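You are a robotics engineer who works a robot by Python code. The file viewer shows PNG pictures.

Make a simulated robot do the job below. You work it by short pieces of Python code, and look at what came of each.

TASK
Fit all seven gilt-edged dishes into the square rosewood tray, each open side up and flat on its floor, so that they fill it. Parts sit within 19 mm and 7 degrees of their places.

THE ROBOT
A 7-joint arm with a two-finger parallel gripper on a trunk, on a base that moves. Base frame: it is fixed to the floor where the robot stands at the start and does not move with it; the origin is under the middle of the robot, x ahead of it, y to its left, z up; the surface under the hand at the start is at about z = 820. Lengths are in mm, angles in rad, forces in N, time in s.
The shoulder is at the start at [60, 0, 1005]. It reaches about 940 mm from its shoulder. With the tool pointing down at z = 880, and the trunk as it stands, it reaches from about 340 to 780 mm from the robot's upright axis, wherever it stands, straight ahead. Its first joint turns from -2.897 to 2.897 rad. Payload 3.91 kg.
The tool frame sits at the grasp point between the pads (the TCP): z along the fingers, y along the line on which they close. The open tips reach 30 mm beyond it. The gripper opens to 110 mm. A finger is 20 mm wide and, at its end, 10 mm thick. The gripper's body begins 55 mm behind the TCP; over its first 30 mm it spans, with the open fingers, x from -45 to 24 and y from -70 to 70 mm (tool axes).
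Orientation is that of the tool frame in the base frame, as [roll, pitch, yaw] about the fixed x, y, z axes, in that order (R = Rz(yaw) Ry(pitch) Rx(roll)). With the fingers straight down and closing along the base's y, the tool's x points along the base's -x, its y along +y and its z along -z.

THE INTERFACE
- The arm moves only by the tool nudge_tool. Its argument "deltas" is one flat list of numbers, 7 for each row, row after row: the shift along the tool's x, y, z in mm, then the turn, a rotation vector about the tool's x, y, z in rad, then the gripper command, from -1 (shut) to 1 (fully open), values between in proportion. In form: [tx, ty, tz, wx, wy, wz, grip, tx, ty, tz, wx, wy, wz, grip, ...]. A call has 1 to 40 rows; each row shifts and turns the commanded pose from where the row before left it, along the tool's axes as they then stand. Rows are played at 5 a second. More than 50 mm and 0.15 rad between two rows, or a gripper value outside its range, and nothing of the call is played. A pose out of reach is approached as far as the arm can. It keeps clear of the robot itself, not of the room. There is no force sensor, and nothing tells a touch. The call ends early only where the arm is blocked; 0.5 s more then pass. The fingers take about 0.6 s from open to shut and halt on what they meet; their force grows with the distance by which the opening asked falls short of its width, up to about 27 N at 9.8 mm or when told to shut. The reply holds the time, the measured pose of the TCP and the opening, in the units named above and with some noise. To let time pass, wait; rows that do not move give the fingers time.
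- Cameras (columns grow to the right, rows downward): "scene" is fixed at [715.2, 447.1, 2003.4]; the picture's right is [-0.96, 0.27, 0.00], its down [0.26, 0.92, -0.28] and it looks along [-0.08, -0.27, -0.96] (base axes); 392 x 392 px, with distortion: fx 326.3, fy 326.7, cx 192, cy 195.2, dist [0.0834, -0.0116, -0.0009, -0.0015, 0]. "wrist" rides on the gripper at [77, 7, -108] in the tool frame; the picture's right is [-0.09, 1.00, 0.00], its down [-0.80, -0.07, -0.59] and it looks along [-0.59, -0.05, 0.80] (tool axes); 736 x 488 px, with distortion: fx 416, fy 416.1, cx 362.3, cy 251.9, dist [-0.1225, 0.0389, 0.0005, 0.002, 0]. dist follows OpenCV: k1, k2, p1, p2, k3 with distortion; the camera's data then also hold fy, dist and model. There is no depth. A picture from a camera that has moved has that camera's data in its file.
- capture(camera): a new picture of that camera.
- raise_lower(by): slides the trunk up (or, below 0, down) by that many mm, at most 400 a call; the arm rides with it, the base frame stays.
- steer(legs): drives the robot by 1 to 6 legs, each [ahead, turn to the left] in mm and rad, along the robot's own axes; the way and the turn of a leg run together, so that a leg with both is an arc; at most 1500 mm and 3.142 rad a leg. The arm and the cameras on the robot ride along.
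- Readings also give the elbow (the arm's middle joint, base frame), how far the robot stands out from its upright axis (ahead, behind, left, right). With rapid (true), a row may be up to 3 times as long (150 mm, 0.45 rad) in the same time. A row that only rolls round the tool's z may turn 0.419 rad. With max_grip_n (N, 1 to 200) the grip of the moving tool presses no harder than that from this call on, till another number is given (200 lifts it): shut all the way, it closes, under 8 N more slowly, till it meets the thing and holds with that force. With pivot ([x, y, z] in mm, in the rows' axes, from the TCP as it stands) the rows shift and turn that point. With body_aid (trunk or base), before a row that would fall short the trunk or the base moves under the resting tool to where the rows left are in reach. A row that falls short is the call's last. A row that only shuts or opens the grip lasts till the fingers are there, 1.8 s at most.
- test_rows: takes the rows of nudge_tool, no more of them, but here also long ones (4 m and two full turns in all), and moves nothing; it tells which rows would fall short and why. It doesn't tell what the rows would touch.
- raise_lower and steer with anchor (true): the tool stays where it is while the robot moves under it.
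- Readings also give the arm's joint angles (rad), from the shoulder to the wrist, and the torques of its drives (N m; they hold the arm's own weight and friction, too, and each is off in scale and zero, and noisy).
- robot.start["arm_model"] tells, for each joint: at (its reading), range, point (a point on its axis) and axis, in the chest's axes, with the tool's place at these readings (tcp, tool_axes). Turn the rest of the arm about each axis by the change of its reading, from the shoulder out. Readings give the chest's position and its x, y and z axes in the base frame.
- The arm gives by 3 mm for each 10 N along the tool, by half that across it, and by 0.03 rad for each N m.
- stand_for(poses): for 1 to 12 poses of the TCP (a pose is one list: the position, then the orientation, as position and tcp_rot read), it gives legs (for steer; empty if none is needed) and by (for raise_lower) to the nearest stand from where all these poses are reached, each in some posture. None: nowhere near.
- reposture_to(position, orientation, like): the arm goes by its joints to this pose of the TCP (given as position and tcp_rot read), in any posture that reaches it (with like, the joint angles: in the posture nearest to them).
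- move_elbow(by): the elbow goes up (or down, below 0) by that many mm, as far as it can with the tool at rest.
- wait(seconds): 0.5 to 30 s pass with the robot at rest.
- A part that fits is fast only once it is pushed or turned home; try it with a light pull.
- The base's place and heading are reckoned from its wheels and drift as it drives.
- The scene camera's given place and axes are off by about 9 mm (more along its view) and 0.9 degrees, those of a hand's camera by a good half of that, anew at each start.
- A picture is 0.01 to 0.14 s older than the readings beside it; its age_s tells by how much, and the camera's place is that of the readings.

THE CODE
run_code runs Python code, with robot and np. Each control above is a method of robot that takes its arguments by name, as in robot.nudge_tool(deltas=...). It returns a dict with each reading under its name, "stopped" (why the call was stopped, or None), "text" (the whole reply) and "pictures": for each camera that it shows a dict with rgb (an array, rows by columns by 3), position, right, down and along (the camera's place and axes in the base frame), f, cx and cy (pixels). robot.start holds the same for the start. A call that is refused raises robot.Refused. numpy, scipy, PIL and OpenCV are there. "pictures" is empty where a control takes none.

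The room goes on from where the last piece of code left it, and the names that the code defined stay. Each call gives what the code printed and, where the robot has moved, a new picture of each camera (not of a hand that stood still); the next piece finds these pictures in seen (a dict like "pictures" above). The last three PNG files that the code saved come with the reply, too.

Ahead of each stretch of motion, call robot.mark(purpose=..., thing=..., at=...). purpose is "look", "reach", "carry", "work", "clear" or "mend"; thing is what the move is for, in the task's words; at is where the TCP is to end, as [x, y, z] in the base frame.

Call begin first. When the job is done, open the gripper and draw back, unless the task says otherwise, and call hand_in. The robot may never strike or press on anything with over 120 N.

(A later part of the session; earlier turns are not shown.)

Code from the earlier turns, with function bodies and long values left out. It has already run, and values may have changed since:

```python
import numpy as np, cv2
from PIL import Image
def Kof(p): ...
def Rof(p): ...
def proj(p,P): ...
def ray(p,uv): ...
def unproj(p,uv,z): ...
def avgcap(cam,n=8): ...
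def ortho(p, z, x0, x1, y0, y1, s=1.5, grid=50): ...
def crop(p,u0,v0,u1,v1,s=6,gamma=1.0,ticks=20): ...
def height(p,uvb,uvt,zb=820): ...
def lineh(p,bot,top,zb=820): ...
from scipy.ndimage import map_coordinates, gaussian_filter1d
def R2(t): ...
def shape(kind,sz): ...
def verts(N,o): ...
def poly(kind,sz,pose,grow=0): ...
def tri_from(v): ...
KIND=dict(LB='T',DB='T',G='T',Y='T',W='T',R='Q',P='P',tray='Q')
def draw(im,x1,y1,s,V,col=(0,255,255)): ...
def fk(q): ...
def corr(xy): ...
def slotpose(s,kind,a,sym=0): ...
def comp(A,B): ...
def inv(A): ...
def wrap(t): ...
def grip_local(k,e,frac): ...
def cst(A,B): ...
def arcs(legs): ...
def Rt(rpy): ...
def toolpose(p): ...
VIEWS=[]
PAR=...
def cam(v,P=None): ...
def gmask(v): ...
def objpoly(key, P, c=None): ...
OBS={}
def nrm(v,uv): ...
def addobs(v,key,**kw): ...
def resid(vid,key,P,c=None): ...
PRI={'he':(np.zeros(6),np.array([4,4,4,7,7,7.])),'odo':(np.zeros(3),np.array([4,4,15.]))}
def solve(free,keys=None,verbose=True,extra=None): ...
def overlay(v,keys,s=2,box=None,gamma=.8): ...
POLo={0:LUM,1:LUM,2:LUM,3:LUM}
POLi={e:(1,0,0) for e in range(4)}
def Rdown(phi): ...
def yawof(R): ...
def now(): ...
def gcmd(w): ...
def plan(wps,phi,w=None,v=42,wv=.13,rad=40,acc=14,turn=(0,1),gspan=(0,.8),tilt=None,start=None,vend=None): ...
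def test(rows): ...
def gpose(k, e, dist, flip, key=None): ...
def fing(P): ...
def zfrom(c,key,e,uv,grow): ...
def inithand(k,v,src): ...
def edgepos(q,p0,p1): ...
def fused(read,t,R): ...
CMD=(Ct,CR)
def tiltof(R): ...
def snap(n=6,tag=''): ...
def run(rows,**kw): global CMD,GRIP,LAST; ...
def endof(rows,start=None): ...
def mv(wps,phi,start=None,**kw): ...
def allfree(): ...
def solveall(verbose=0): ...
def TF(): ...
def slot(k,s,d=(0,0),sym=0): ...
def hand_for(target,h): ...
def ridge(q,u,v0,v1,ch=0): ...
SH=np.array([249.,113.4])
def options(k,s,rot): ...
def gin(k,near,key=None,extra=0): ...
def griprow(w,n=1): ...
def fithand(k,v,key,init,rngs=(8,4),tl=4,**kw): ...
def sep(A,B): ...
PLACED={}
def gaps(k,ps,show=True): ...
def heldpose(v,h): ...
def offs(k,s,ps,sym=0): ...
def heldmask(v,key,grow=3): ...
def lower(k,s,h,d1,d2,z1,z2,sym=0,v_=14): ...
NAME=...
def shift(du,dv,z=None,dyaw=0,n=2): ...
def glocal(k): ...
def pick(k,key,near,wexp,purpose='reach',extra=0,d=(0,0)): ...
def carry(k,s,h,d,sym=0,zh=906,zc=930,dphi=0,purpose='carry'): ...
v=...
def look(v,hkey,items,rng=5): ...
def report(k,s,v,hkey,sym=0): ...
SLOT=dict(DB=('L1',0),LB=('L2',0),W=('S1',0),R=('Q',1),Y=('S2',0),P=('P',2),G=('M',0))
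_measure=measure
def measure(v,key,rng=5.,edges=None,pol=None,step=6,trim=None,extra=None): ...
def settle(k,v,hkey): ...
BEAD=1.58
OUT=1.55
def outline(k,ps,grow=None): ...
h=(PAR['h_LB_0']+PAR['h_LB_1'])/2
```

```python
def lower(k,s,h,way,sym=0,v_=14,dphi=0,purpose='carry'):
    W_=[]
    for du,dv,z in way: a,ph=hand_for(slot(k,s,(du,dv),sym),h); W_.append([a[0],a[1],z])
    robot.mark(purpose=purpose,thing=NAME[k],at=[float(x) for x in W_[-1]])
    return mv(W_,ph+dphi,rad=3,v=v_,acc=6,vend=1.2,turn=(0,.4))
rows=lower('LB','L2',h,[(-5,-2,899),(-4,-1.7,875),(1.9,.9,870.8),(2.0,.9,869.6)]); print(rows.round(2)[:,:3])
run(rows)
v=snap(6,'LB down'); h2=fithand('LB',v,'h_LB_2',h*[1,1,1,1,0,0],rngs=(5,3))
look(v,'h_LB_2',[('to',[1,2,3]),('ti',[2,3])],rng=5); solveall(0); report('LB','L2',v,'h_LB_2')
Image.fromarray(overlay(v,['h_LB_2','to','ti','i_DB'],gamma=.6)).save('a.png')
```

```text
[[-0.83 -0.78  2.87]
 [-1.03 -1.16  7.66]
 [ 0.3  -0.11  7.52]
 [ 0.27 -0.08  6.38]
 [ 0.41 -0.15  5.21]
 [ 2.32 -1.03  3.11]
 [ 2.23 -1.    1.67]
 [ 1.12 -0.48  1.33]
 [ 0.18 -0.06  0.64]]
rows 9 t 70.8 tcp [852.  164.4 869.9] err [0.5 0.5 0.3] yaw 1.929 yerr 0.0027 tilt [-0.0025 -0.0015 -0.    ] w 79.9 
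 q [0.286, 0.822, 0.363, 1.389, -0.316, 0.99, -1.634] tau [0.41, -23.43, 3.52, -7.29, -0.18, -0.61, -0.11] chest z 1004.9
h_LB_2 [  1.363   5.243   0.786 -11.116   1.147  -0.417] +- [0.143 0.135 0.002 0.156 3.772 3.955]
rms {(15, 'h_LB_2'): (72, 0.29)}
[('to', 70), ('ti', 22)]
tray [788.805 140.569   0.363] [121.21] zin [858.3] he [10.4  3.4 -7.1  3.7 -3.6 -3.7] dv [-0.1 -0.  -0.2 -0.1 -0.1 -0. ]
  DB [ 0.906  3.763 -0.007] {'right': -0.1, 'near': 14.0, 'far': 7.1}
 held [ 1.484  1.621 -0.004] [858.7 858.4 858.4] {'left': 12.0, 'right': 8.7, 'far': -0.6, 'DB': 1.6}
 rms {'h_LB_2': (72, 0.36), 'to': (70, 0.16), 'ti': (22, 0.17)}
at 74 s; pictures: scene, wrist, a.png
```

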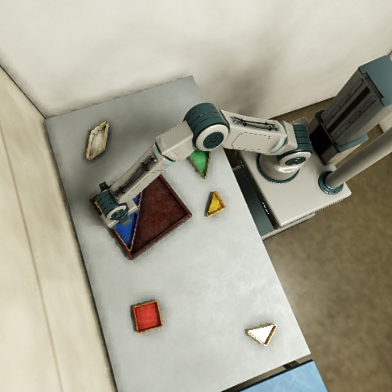

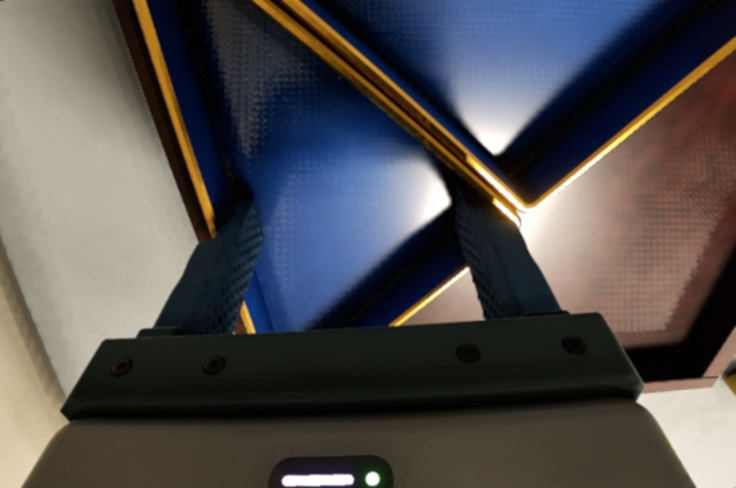

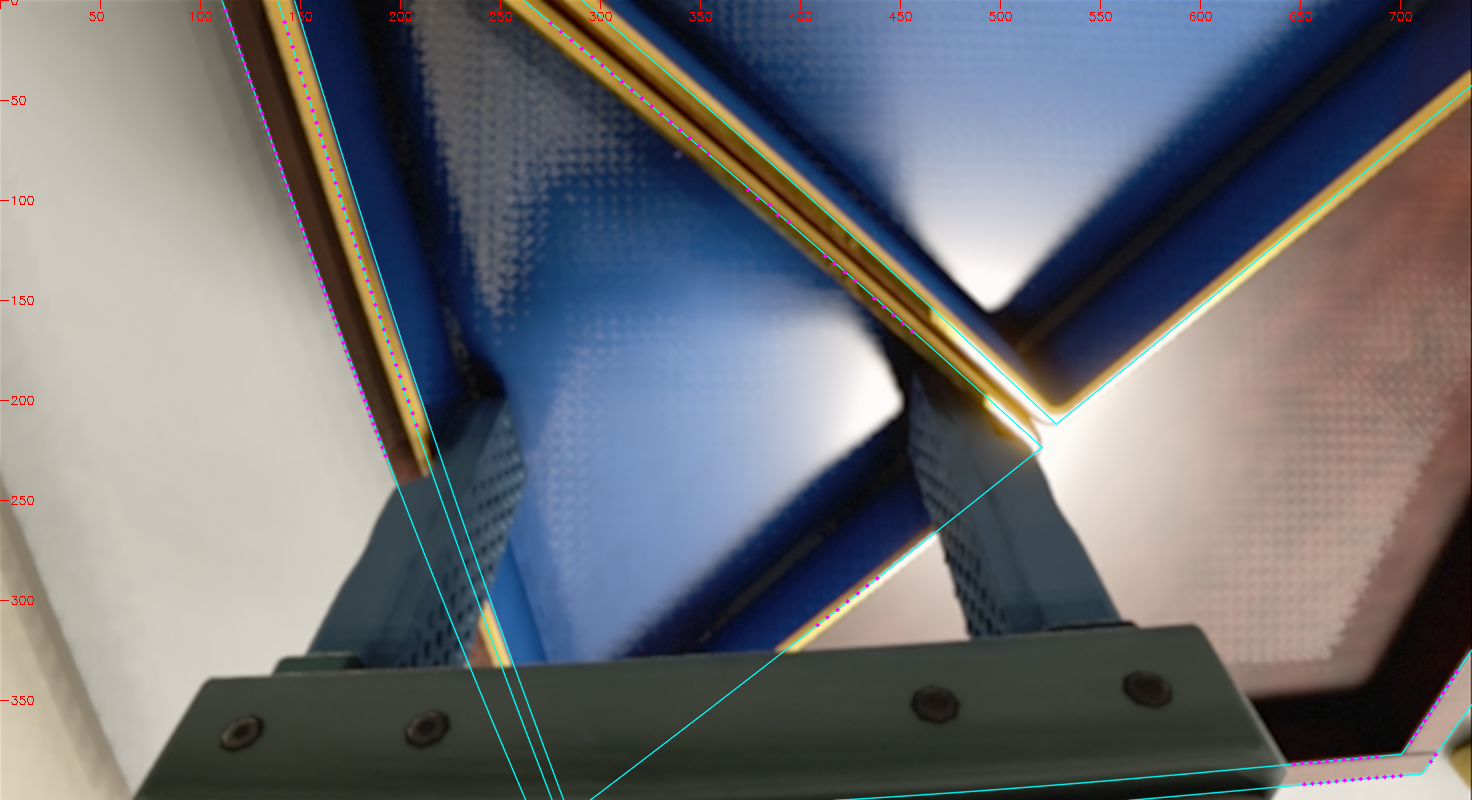

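```python
settle('LB',v,'h_LB_2')
def release_and_reach(k0,wrel,k,key,near,wins,extra=0,d=(0,0),zh=908,via=None,zc=932):
    c0=CMD[0]; g,ph=gin(k,near,key=key,extra=extra); g=g+d; print(g,ph)
    robot.mark(purpose='clear',thing=NAME[k0],at=[float(c0[0]),float(c0[1]),915])
    run(griprow(wrel))
    robot.mark(purpose='reach',thing=NAME[k],at=[float(g[0]),float(g[1]),859])
    p0=yawof(CMD[1]); ph=p0+wrap(ph-p0)
    rows=mv([[c0[0],c0[1],zc],[g[0],g[1],zc],[g[0],g[1],zh]],ph,w=wins,rad=[28,40],turn=(.1,.92),gspan=(.15,.8),acc=12,wv=.14)
    return rows
def locate(k,key,rng=14):
    v=snap(6,'above '+k); n=addobs(v,key,rng=rng)
    if n>8:
        solve([key],keys=[(v['id'],key)],verbose=0); n=addobs(v,key,rng=5); solve([key],keys=[(v['id'],key)],verbose=0); n=addobs(v,key,rng=3); solveall(0)
    print(n,np.bincount(OBS[(v['id'],key)][0][:,0].astype(int)) if n else '',PAR[key],PAR['s_'+k],PAR['zr'],round(float(np.sqrt(np.mean(resid(v['id'],key,PAR)**2))),2) if n else '')
    return v
rows=release_and_reach('LB',62,'W','p_W',3.04,4)
t=robot.test_rows(deltas=[float(x) for x in rows.ravel()])['text']; print(t)
if 'every row' in t:
    run(rows); v=snap(6,'above W'); Image.fromarray(overlay(v,['p_W'],box=(180,0,560,300),s=4)).save('a.png')
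```

```text
[508.97898198 661.79825275] 3.037787143782138
rows 1 t 75.1 tcp [852.1 164.4 869.7] err [0.7 0.5 0.1] yaw 1.9309 yerr 0.0047 tilt [ 0.0001 -0.0003  0.    ] w 62.3 
 q [0.286, 0.82, 0.363, 1.393, -0.318, 0.984, -1.635] tau [-0.16, -22.28, 3.41, -6.56, -0.04, -0.13, -0.04] chest z 1004.8
every row is in reach
rows 20 t 79.6 tcp [510.2 662.1 908.9] err [1.2 0.3 0.9] yaw 3.0366 yerr -0.0012 tilt [ 0.0038  0.0044 -0.    ] w 4.8 
 q [-0.597, 0.841, 0.656, 1.353, -0.534, 1.119, -1.566] tau [0.0, -22.58, 5.24, -6.14, 0.05, -0.23, -0.04] chest z 1004.8
at 80 s; pictures: scene, wrist, a.png
```

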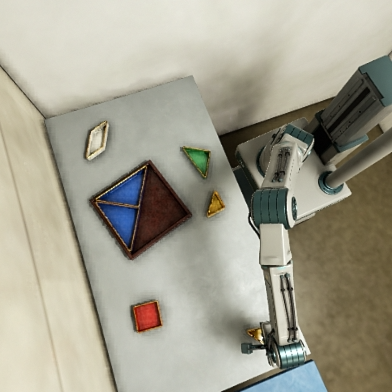

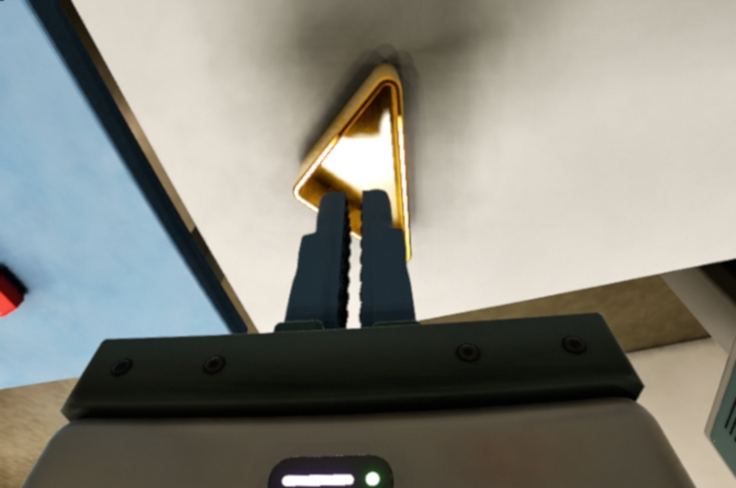

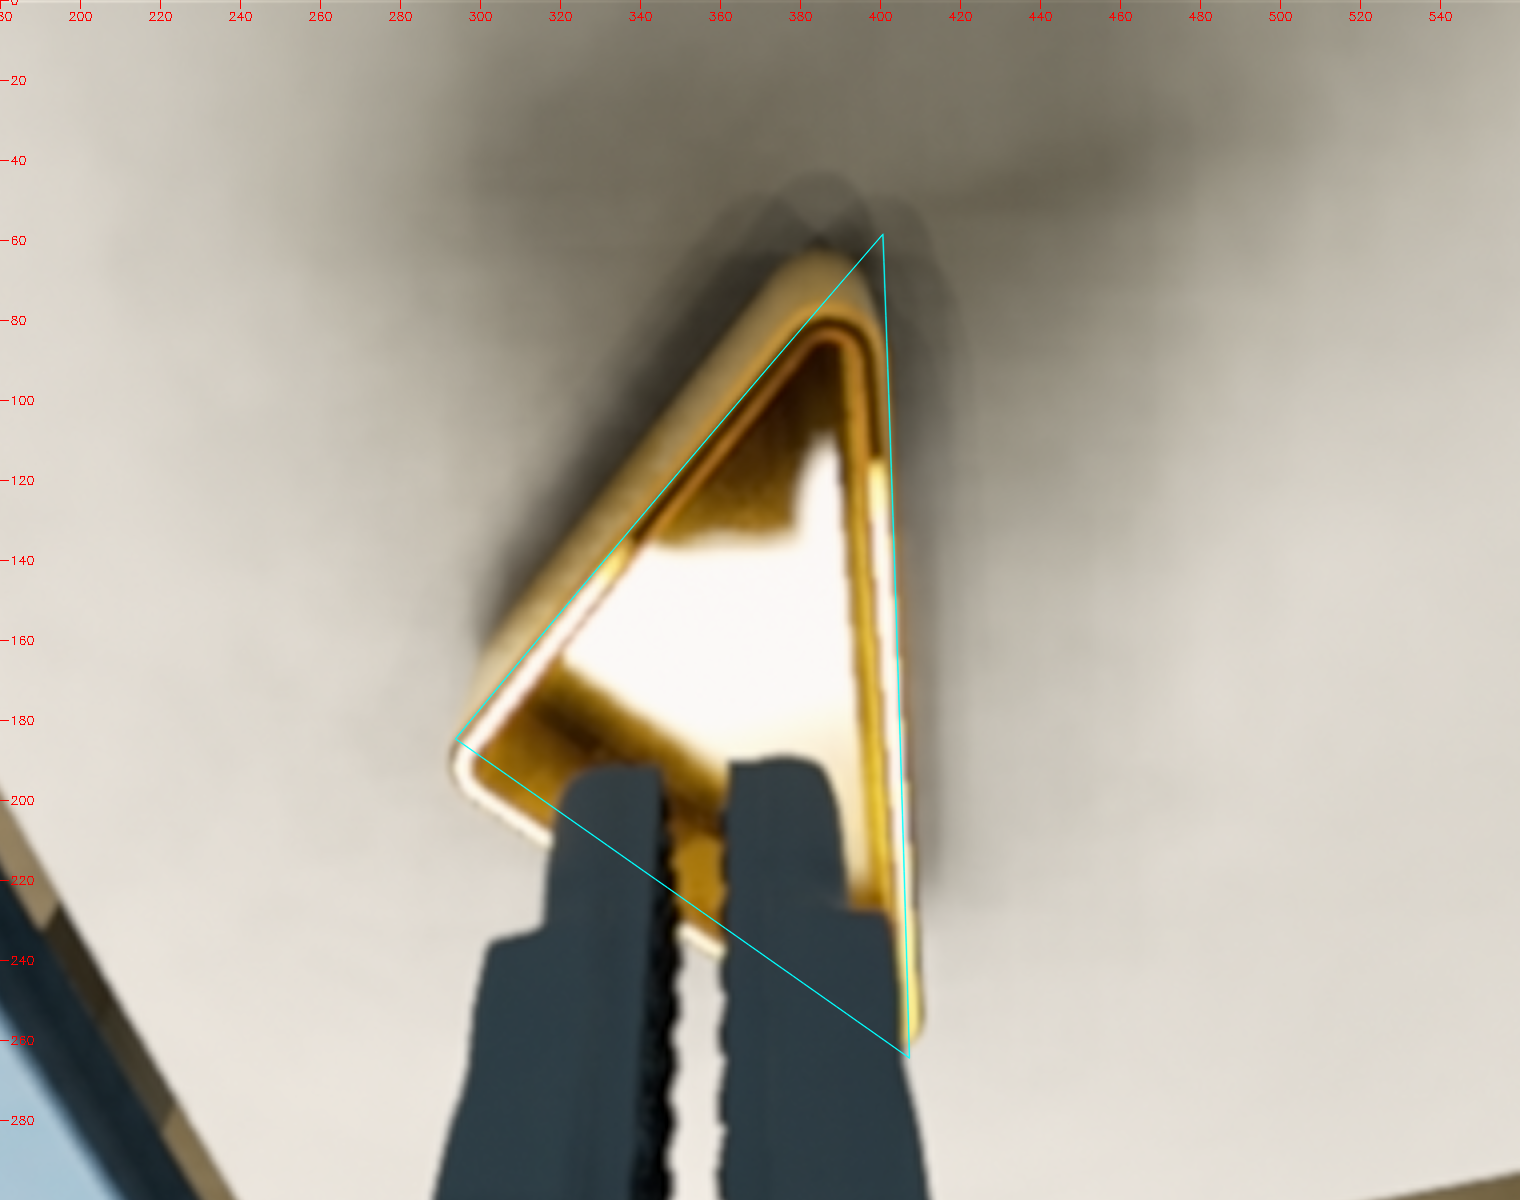

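```python
def manual(v,key,groups):
    c=cam(v); V=objpoly(key,PAR,c); n=len(V); ob=[]
    E=[proj(c,np.linspace(V[e],V[(e+1)%n],200)) for e in range(n)]
    for pts in groups:
        e=int(np.argmin([np.mean([np.linalg.norm(E[j]-p,axis=1).min() for p in pts]) for j in range(n)])); ob+=[(e,p[0],p[1],0) for p in pts]
    ob=np.array(ob,float); OBS[(v['id'],key)]=(ob,nrm(v,ob[:,1:3]))
PRI['s_W']=(np.array([21.8]),np.array([.2])); PRI['s_Y']=(np.array([21.8]),np.array([.2]))
manual(v,'p_W',[[(375,91.5),(345,127.5),(325,151),(302,179.5)],[(397.5,100),(400,130),(403,170),(406.5,220),(408,250)],[(305,204),(316,211),(355,235)]])
solve(['p_W'],keys=[(v['id'],'p_W')])
Image.fromarray(overlay(v,['p_W'],box=(250,40,450,290),s=4)).save('a.png')
v,h,ok=pick('W','p_W',3.04,19.3); print(ok)
Image.fromarray(overlay(v,['h_W_0'],box=(200,60,520,340),s=4)).save('b.png')
```

```text
p_W [505.033 663.677  -2.43 ] +- [0.201 0.137 0.005]
rms {(16, 'p_W'): (12, 1.42)}
rows 7 t 86.0 tcp [505.1 663.8 859.4] err [0.1 0.3 0.4] yaw 3.0663 yerr -0.0018 tilt [ 0.0053  0.0016 -0.    ] w 19.8 
 q [-0.613, 0.902, 0.632, 1.391, -0.572, 1.028, -1.56] tau [-0.15, -21.14, 4.91, -5.53, -0.07, 0.06, 0.0] chest z 1004.8
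[ -0.105  -0.141  -2.354 -11.637   0.      0.   ]
h_W_0 [ -0.596   1.706  -2.396 -13.938  -0.024  -0.188] +- [0.333 0.263 0.01  0.918 3.973 3.988]
rms {(17, 'h_W_0'): (17, 0.08)}
True
at 89 s; pictures: scene, wrist, a.png, b.png
```

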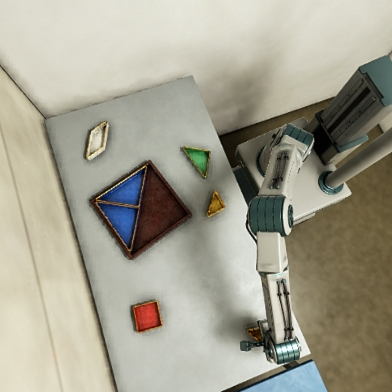

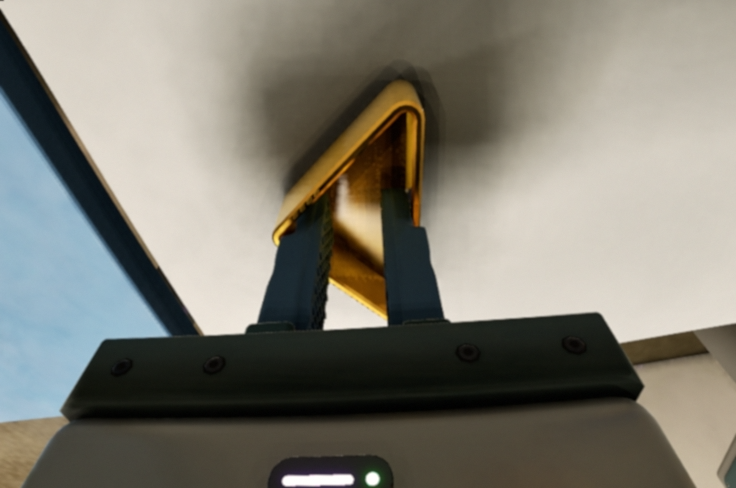

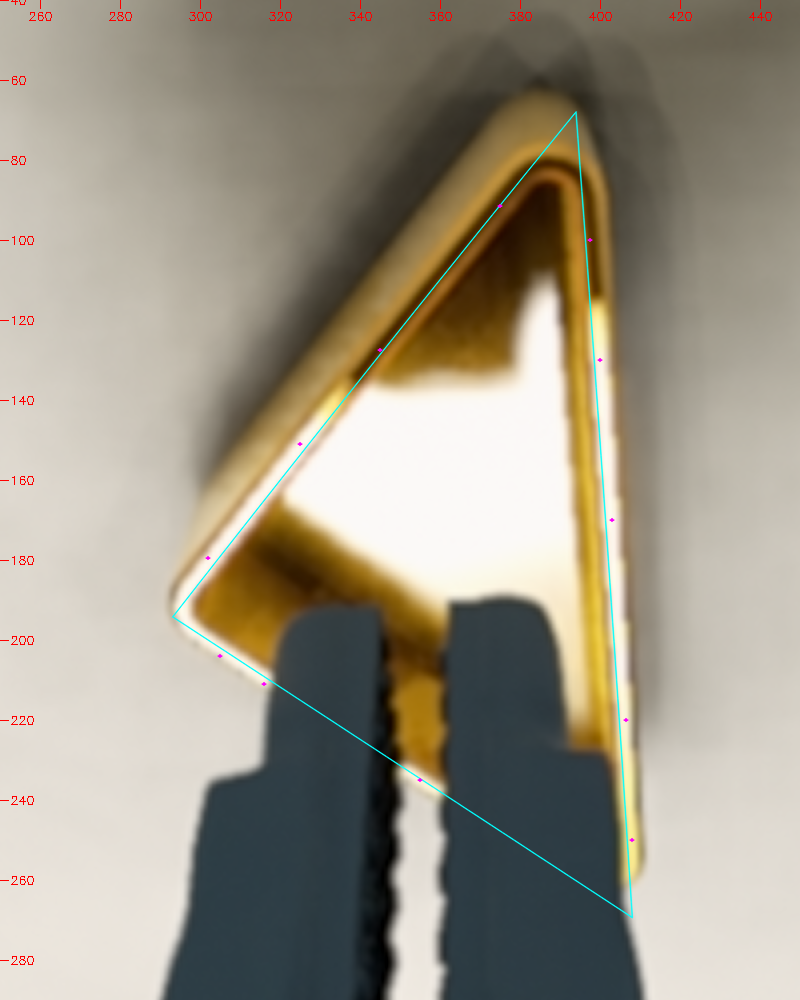

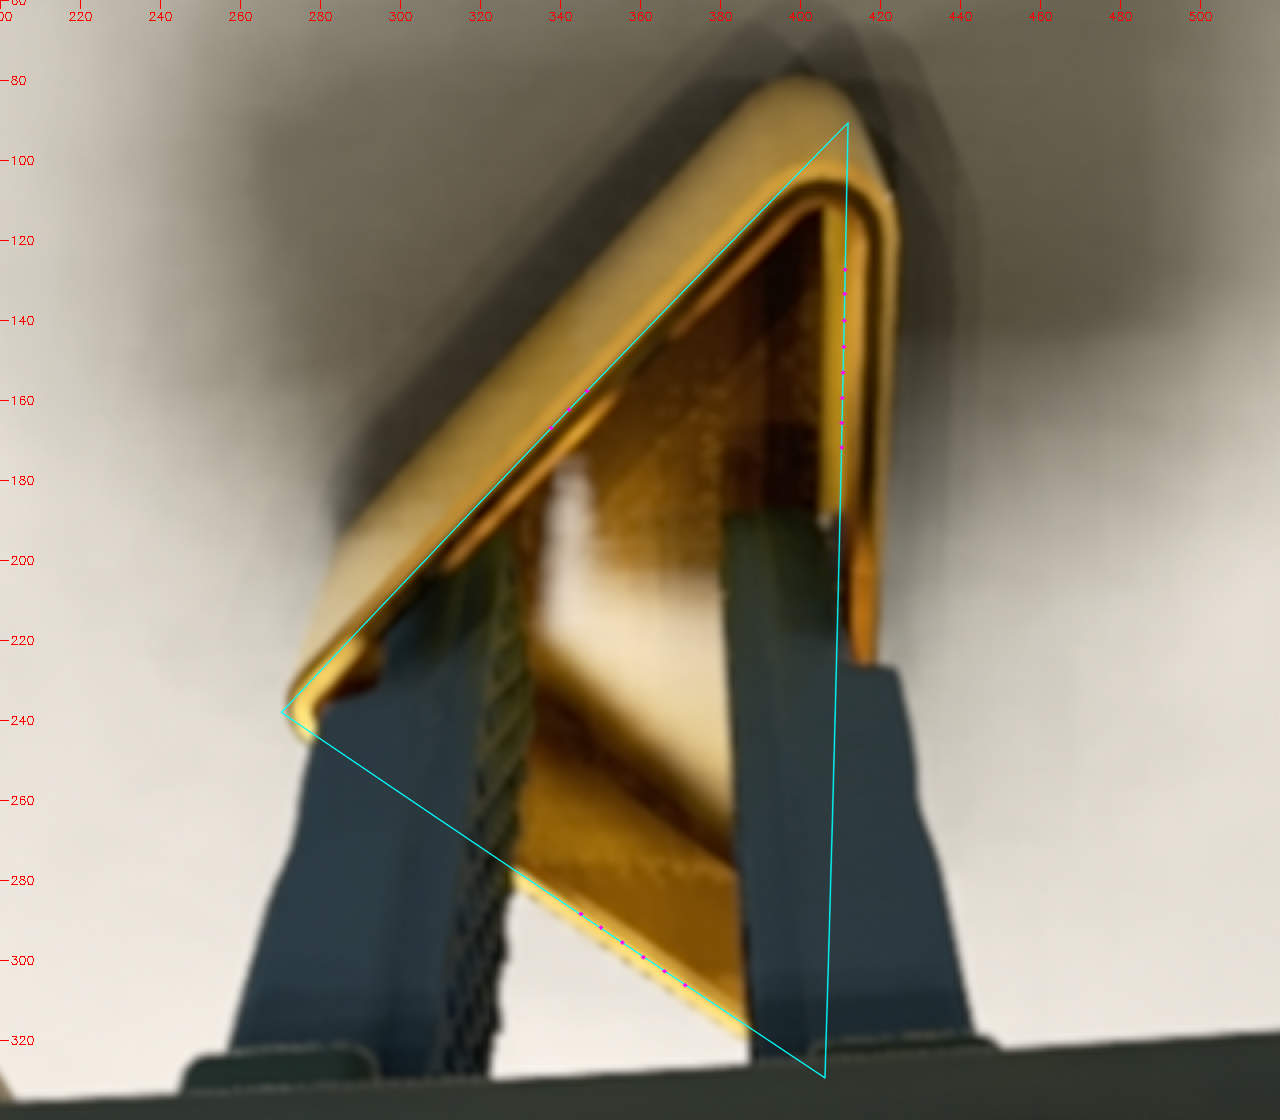

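```python
PAR['s_W'][:]=22.25; PAR['s_Y'][:]=22.25; PRI['s_W']=(np.array([22.25]),np.array([.15])); PRI['s_Y']=(np.array([22.25]),np.array([.15]))
def fitman(k,v,key,init,groups):
    init=np.array(init,float); PAR[key]=init.copy(); PRI[key]=(init.copy(),np.array([5,5,.1,.5,4,4])); manual(v,key,groups); solve([key],keys=[(v['id'],key)]); return PAR[key]
h=fitman('W',v,'h_W_0',[0,0,-2.356,-11.4,0,0],[[(380,126),(330,177.5),(285,225)],[(417.5,130),(417,160),(416.3,190),(415.5,220)],[(340,286),(355,296.5),(375,310)]])
Image.fromarray(overlay(v,['h_W_0'],box=(200,60,520,340),s=4)).save('b.png')
for d in ((0,0),(3,2),(2.5,2.5),(-.7,5),(-1,6)): print(d,gaps('W',slot('W','S1',d)))
xy,ph=hand_for(slot('W','S1',(3,0)),h); print(xy,ph,yawof(CMD[1]))
rows=carry('W','S1',h,(3,0),zh=905); print(len(rows),yawof(endof(rows)[1]),rows[:,5].sum()); test(rows)
```

```text
h_W_0 [  0.238   0.202  -2.393 -11.437  -0.53   -0.909] +- [0.175 0.078 0.003 0.31  3.731 3.956]
rms {(17, 'h_W_0'): (10, 0.2)}
(0, 0) {'left': 1.0, 'far': 9.2, 'LB': 5.4}
(3, 2) {'left': 4.0, 'far': 7.2, 'LB': 1.9}
(2.5, 2.5) {'left': 3.5, 'far': 6.7, 'LB': 1.9}
(-0.7, 5) {'left': 0.3, 'far': 4.2, 'LB': 2.4}
(-1, 6) {'left': 0.0, 'far': 3.2, 'LB': 1.9}
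[812.56378601 249.40109236] 0.4000084141247484 3.068097804287056
to [812.56378601 249.40109236] 0.4000084141247484
27 0.4000084141247488 2.668089390162308
every row is in reach
at 89 s; pictures: scene, wrist, b.png
```

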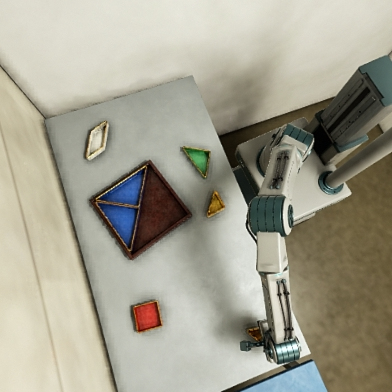

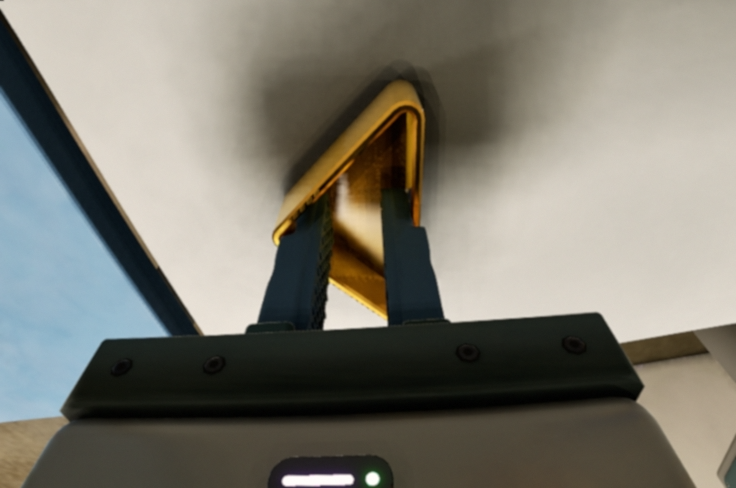

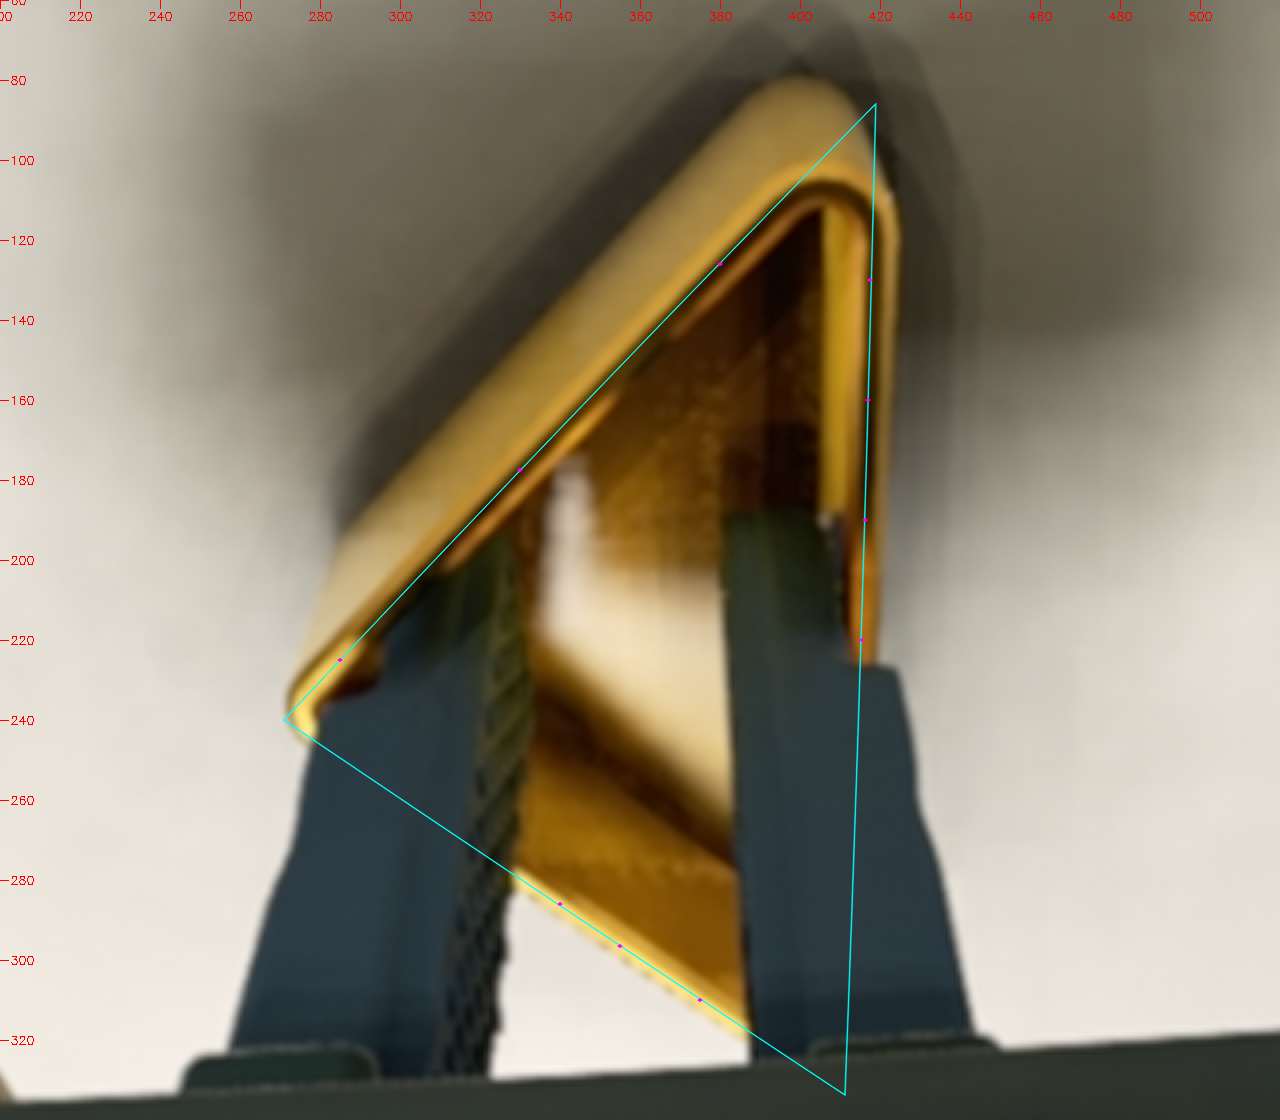

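```python
run(rows)
v=snap(6,'W hover'); PAR['h_W_1']=h.copy()
Image.fromarray(overlay(v,['h_W_1','to','ti','i_DB','i_LB'],gamma=.6)).save('a.png')
Image.fromarray(overlay(v,['h_W_1'],box=(200,60,520,340),s=4)).save('b.png')
```

```text
rows 27 t 97.1 tcp [813.5 250.2 904.5] err [ 1.   0.8 -0.5] yaw 0.3997 yerr -0.0003 tilt [ 0.0001  0.0015 -0.    ] w 20.2 
 q [-0.07, 0.686, 0.031, 1.48, -0.024, 0.977, -0.143] tau [-0.31, -21.76, 0.82, -6.83, -0.07, -0.18, -0.01] chest z 1004.8
at 100 s; pictures: scene, wrist, a.png, b.png
```

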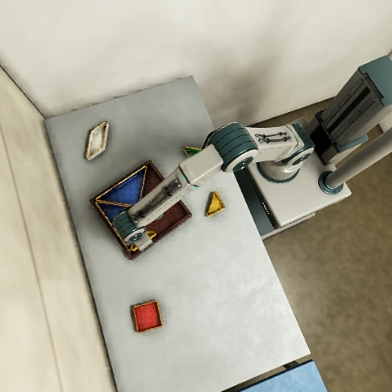

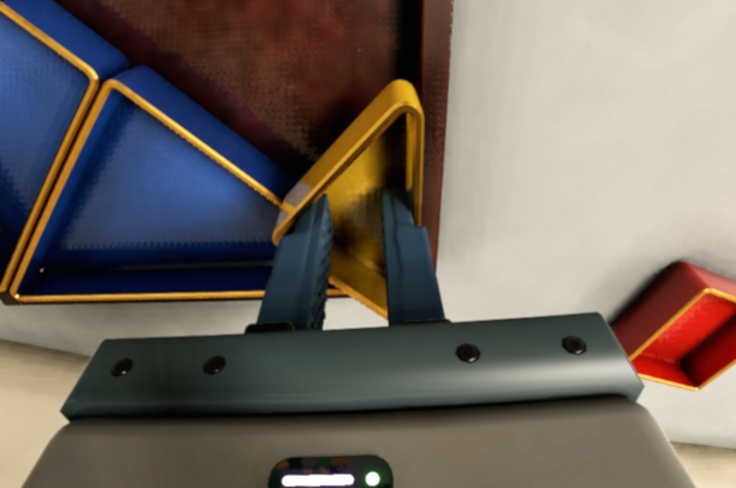

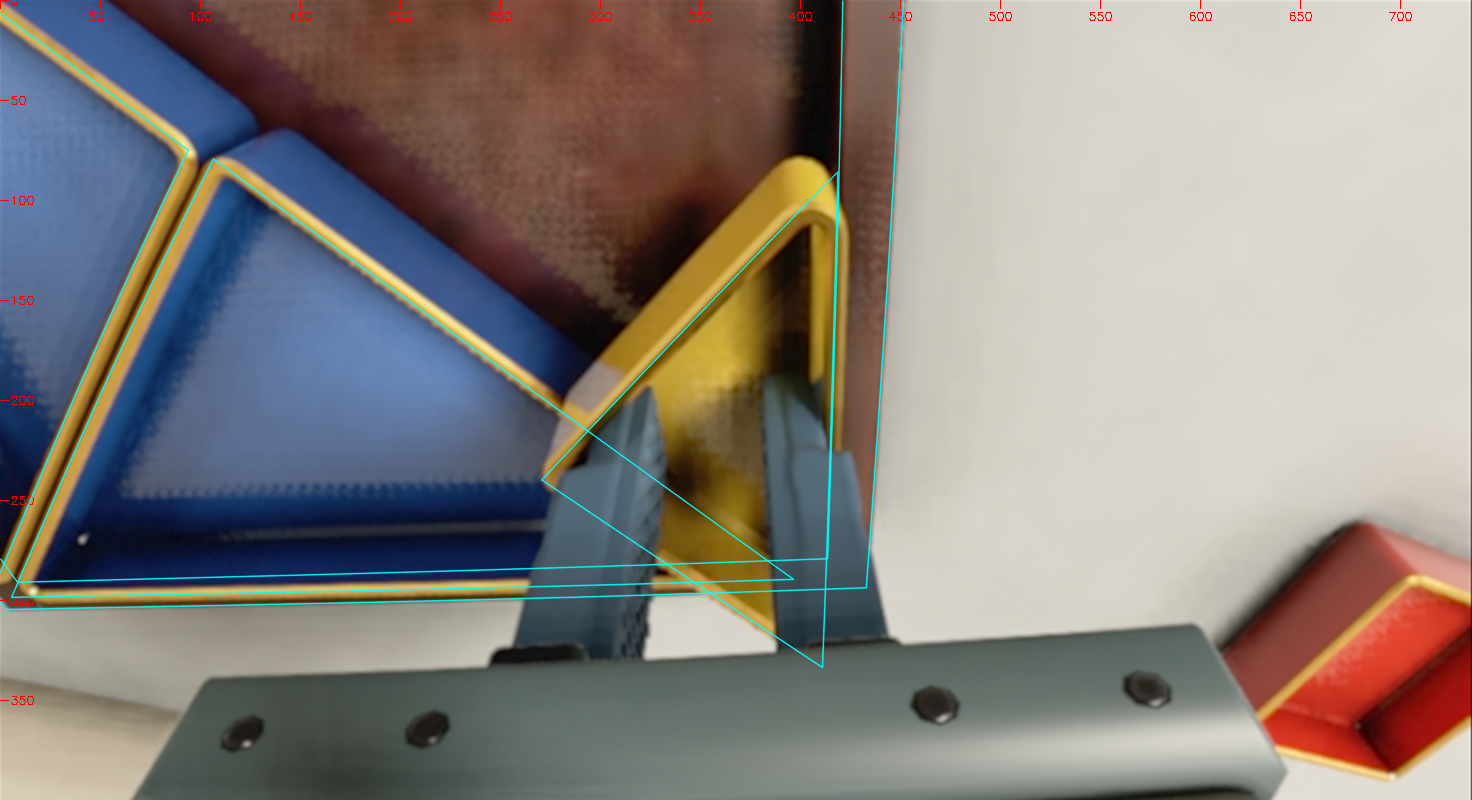

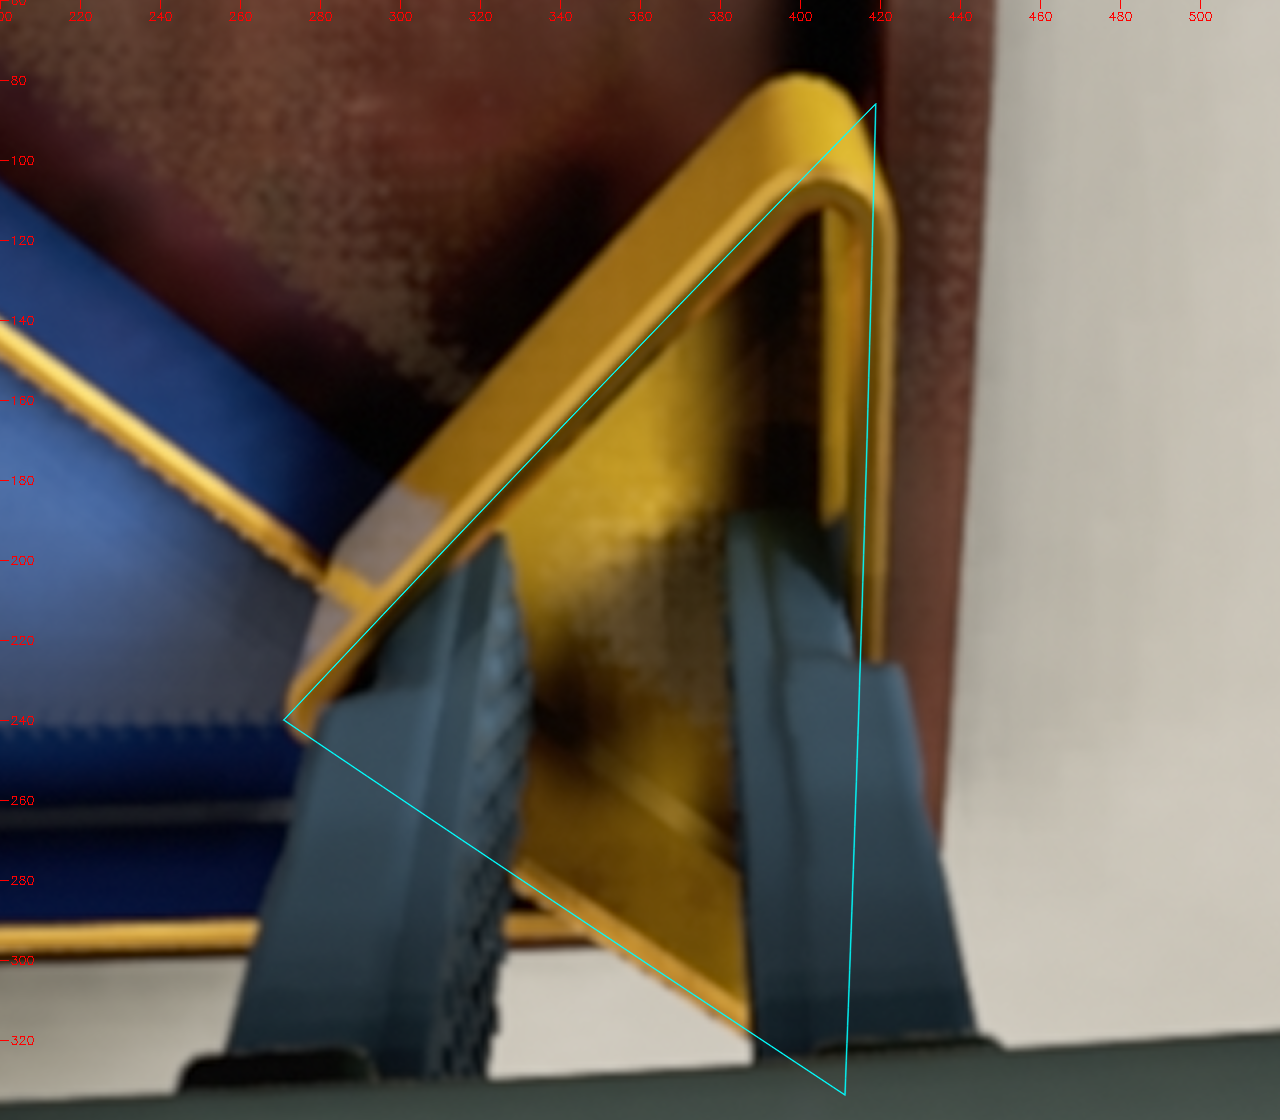

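```python
h=fitman('W',v,'h_W_1',h*[1,1,1,1,0,0],[[(380,126),(330,177.3),(285,225)],[(418.5,130),(417.8,160),(417,190),(416.2,220)],[(340,286),(355,296.5),(375,310)]])
PAR['s_R'][:]=39.6
look(v,'h_W_1',[('to',[2]),('ti',[2]),('i_DB',None),('i_LB',None),('p_R',None)],rng=6); solveall(0)
look(v,'h_W_1',[('i_DB',None),('i_LB',None),('p_R',None)],rng=3); solveall(0); report('W','S1',v,'h_W_1'); print(PAR['p_R'],PAR['s_R'])
Image.fromarray(overlay(v,['h_W_1','to','ti','i_DB','i_LB','p_R'],gamma=.6)).save('a.png')
for d in ((3,0),(2.5,1),(-.5,6),(-.7,7),(-.7,7.5)): print(d,gaps('W',slot('W','S1',d)))
```

```text
h_W_1 [  0.557   0.024  -2.395 -11.08   -1.78   -0.624] +- [0.174 0.079 0.003 0.308 3.736 3.955]
rms {(18, 'h_W_1'): (10, 0.19)}
[('to', 48), ('ti', 9), ('i_DB', 48), ('i_LB', 101), ('p_R', 16)]
[('i_DB', 49), ('i_LB', 100), ('p_R', 28)]
tray [788.792 140.568   0.363] [121.33] zin [858.2] he [10.5  3.5 -7.3  3.9 -3.5 -3.5] dv [ 0.1 -0.4  0.2 -0.1 -0.   0.1]
  DB [ 0.268  4.392 -0.007] {'right': 0.6, 'near': 14.8, 'far': 6.6, 'LB': 1.5}
  LB [ 0.446  1.619 -0.003] {'left': 11.1, 'right': 10.0, 'far': -0.4, 'DB': 1.5}
 held [ 2.913  0.647 -0.002] [893.6 893.7 893.6] {'left': 3.7, 'far': 8.3, 'LB': 2.1}
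 rms {'h_W_1': (10, 0.28), 'to': (48, 0.21), 'ti': (9, 0.24), 'i_DB': (49, 0.1), 'i_LB': (100, 0.09), 'p_R': (28, 0.07)}
[854.46062604 504.90391496  -0.03643045] [39.79857328]
(3, 0) {'left': 3.9, 'far': 9.0, 'LB': 2.5}
(2.5, 1) {'left': 3.4, 'far': 8.0, 'LB': 2.1}
(-0.5, 6) {'left': 0.4, 'far': 3.0, 'LB': 0.7}
(-0.7, 7) {'left': 0.2, 'far': 2.0, 'LB': 0.2}
(-0.7, 7.5) {'left': 0.2, 'far': 1.5, 'LB': -0.2}
at 100 s; pictures: a.png
```

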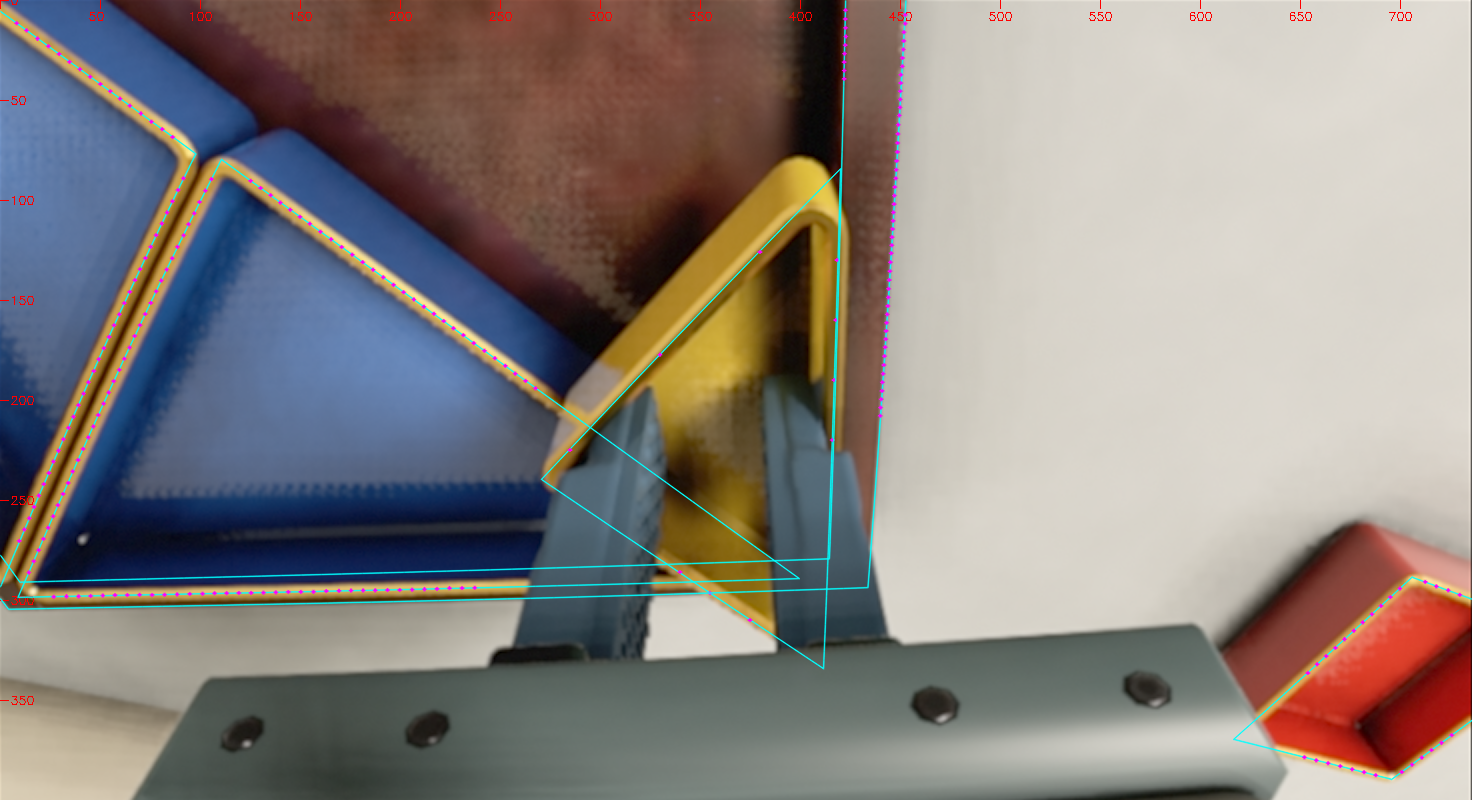

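```python
rows=lower('W','S1',h,[(2.8,-1,898),(2.3,0,876),(-.3,5.4,870.8),(-.3,5.5,869.3)]); run(rows)
v=snap(6,'W down'); PAR['h_W_2']=h.copy()
look(v,'h_W_2',[('to',[2]),('ti',[2]),('i_DB',None),('i_LB',None)],rng=4); solveall(0); report('W','S1',v,'h_W_2')
Image.fromarray(overlay(v,['h_W_2','to','ti','i_DB','i_LB'],gamma=.6)).save('a.png')
```

```text
rows 9 t 102.4 tcp [817.6 255.3 869.9] err [0.7 0.8 0.6] yaw 0.3982 yerr -0.0033 tilt [ 0.0016  0.0006 -0.    ] w 20.2 
 q [-0.079, 0.745, 0.03, 1.48, -0.028, 0.916, -0.133] tau [-1.66, -21.89, 1.53, -7.36, 0.27, -0.08, -0.02] chest z 1004.9
[('to', 51), ('ti', 8), ('i_DB', 5), ('i_LB', 59)]
tray [788.782 140.582   0.362] [121.35] zin [858.4] he [10.4  3.4 -7.2  3.6 -3.2 -3.5] dv [ 0.1 -0.3 -0.   0.4  0.7 -0.1]
  DB [ 0.141  4.581 -0.007] {'right': 0.7, 'near': 15.0, 'far': 6.4, 'LB': 1.4}
  LB [ 0.262  1.709 -0.002] {'left': 10.9, 'right': 10.2, 'far': -0.3, 'DB': 1.4}
 held [-0.404  6.361 -0.004] [858.8 858.8 858.7] {'left': 0.3, 'far': 2.5, 'LB': 0.3}
 rms {'to': (51, 0.24), 'ti': (8, 0.83), 'i_DB': (5, 0.1), 'i_LB': (59, 0.14)}
at 105 s; pictures: scene, wrist, a.png
```

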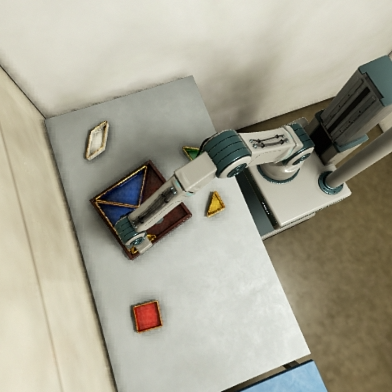

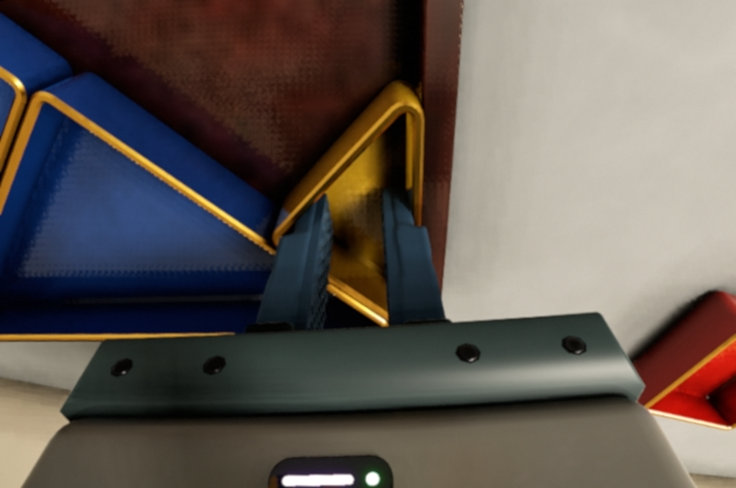

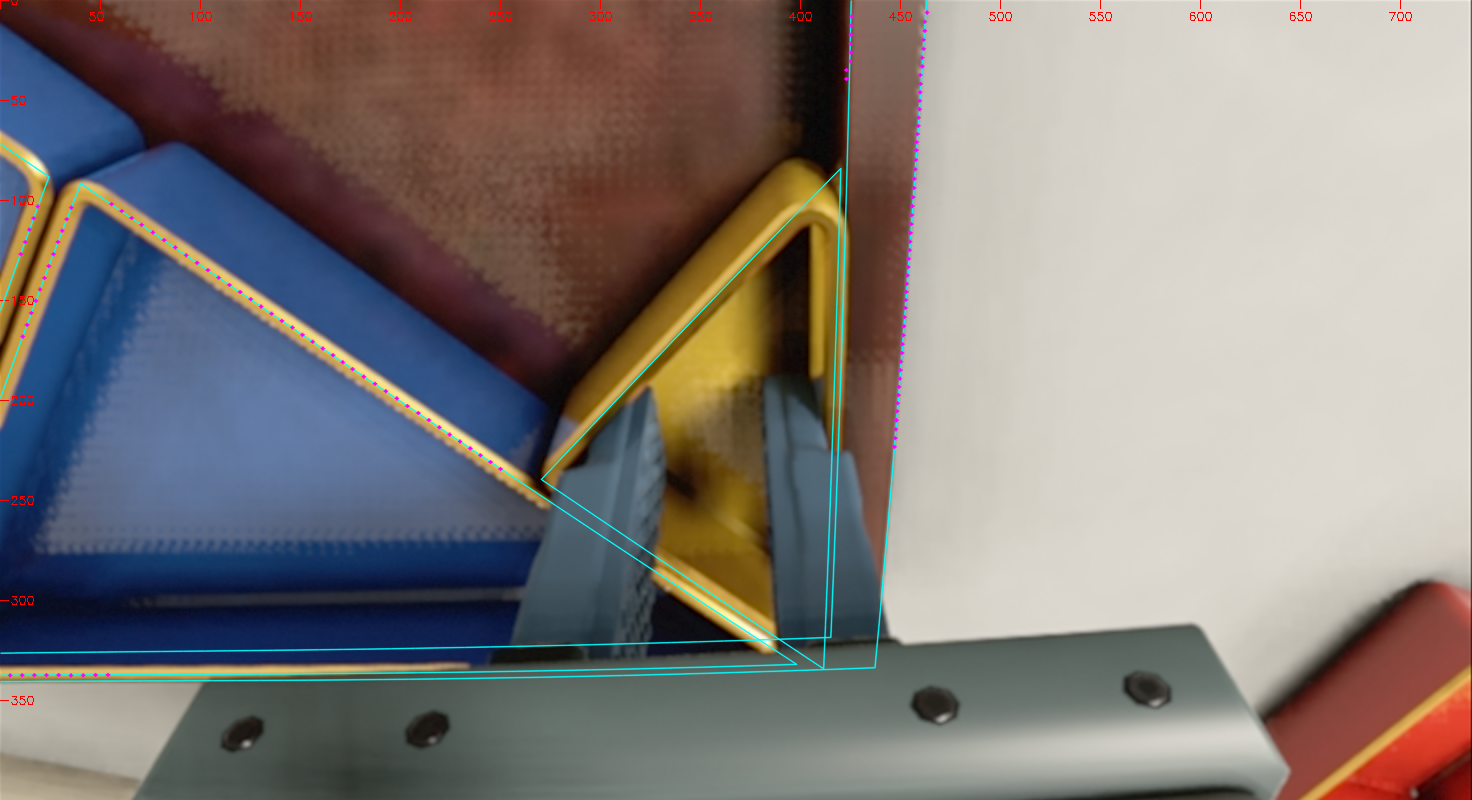

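```python
settle('W',v,'h_W_2')
c0=CMD[0]
robot.mark(purpose='clear',thing=NAME['W'],at=[float(c0[0]),float(c0[1]),915])
run(griprow(6))
for dx in (0,-8,-14):
    g,ph=gin('R',0,key='p_R'); g=g+R2(ph)@[dx,0]
    rows=mv([[c0[0],c0[1],928],[g[0],g[1]-25,922],[g[0],g[1],902]],ph,w=42,rad=[28,40],turn=(.1,.92),gspan=(.2,.75),acc=12,wv=.14)
    print(dx,g,np.linalg.norm(g-SH)); test(rows)
```

```text
rows 1 t 107.2 tcp [817.2 255.9 869.2] err [ 0.3  1.4 -0.1] yaw 0.4036 yerr 0.0021 tilt [ 0.002  -0.0011  0.    ] w 5.4 
 q [-0.077, 0.745, 0.031, 1.484, -0.028, 0.911, -0.138] tau [-0.29, -21.51, 0.68, -6.55, -0.02, -0.11, -0.03] chest z 1004.8
0 [854.48462169 505.07867274] 721.1267640218131
every row is in reach
-8 [846.48984761 505.36778752] 714.5857992229469
every row is in reach
-14 [840.49376705 505.5846236 ] 709.6996938480335
every row is in reach
at 107 s; pictures: scene, wrist
```

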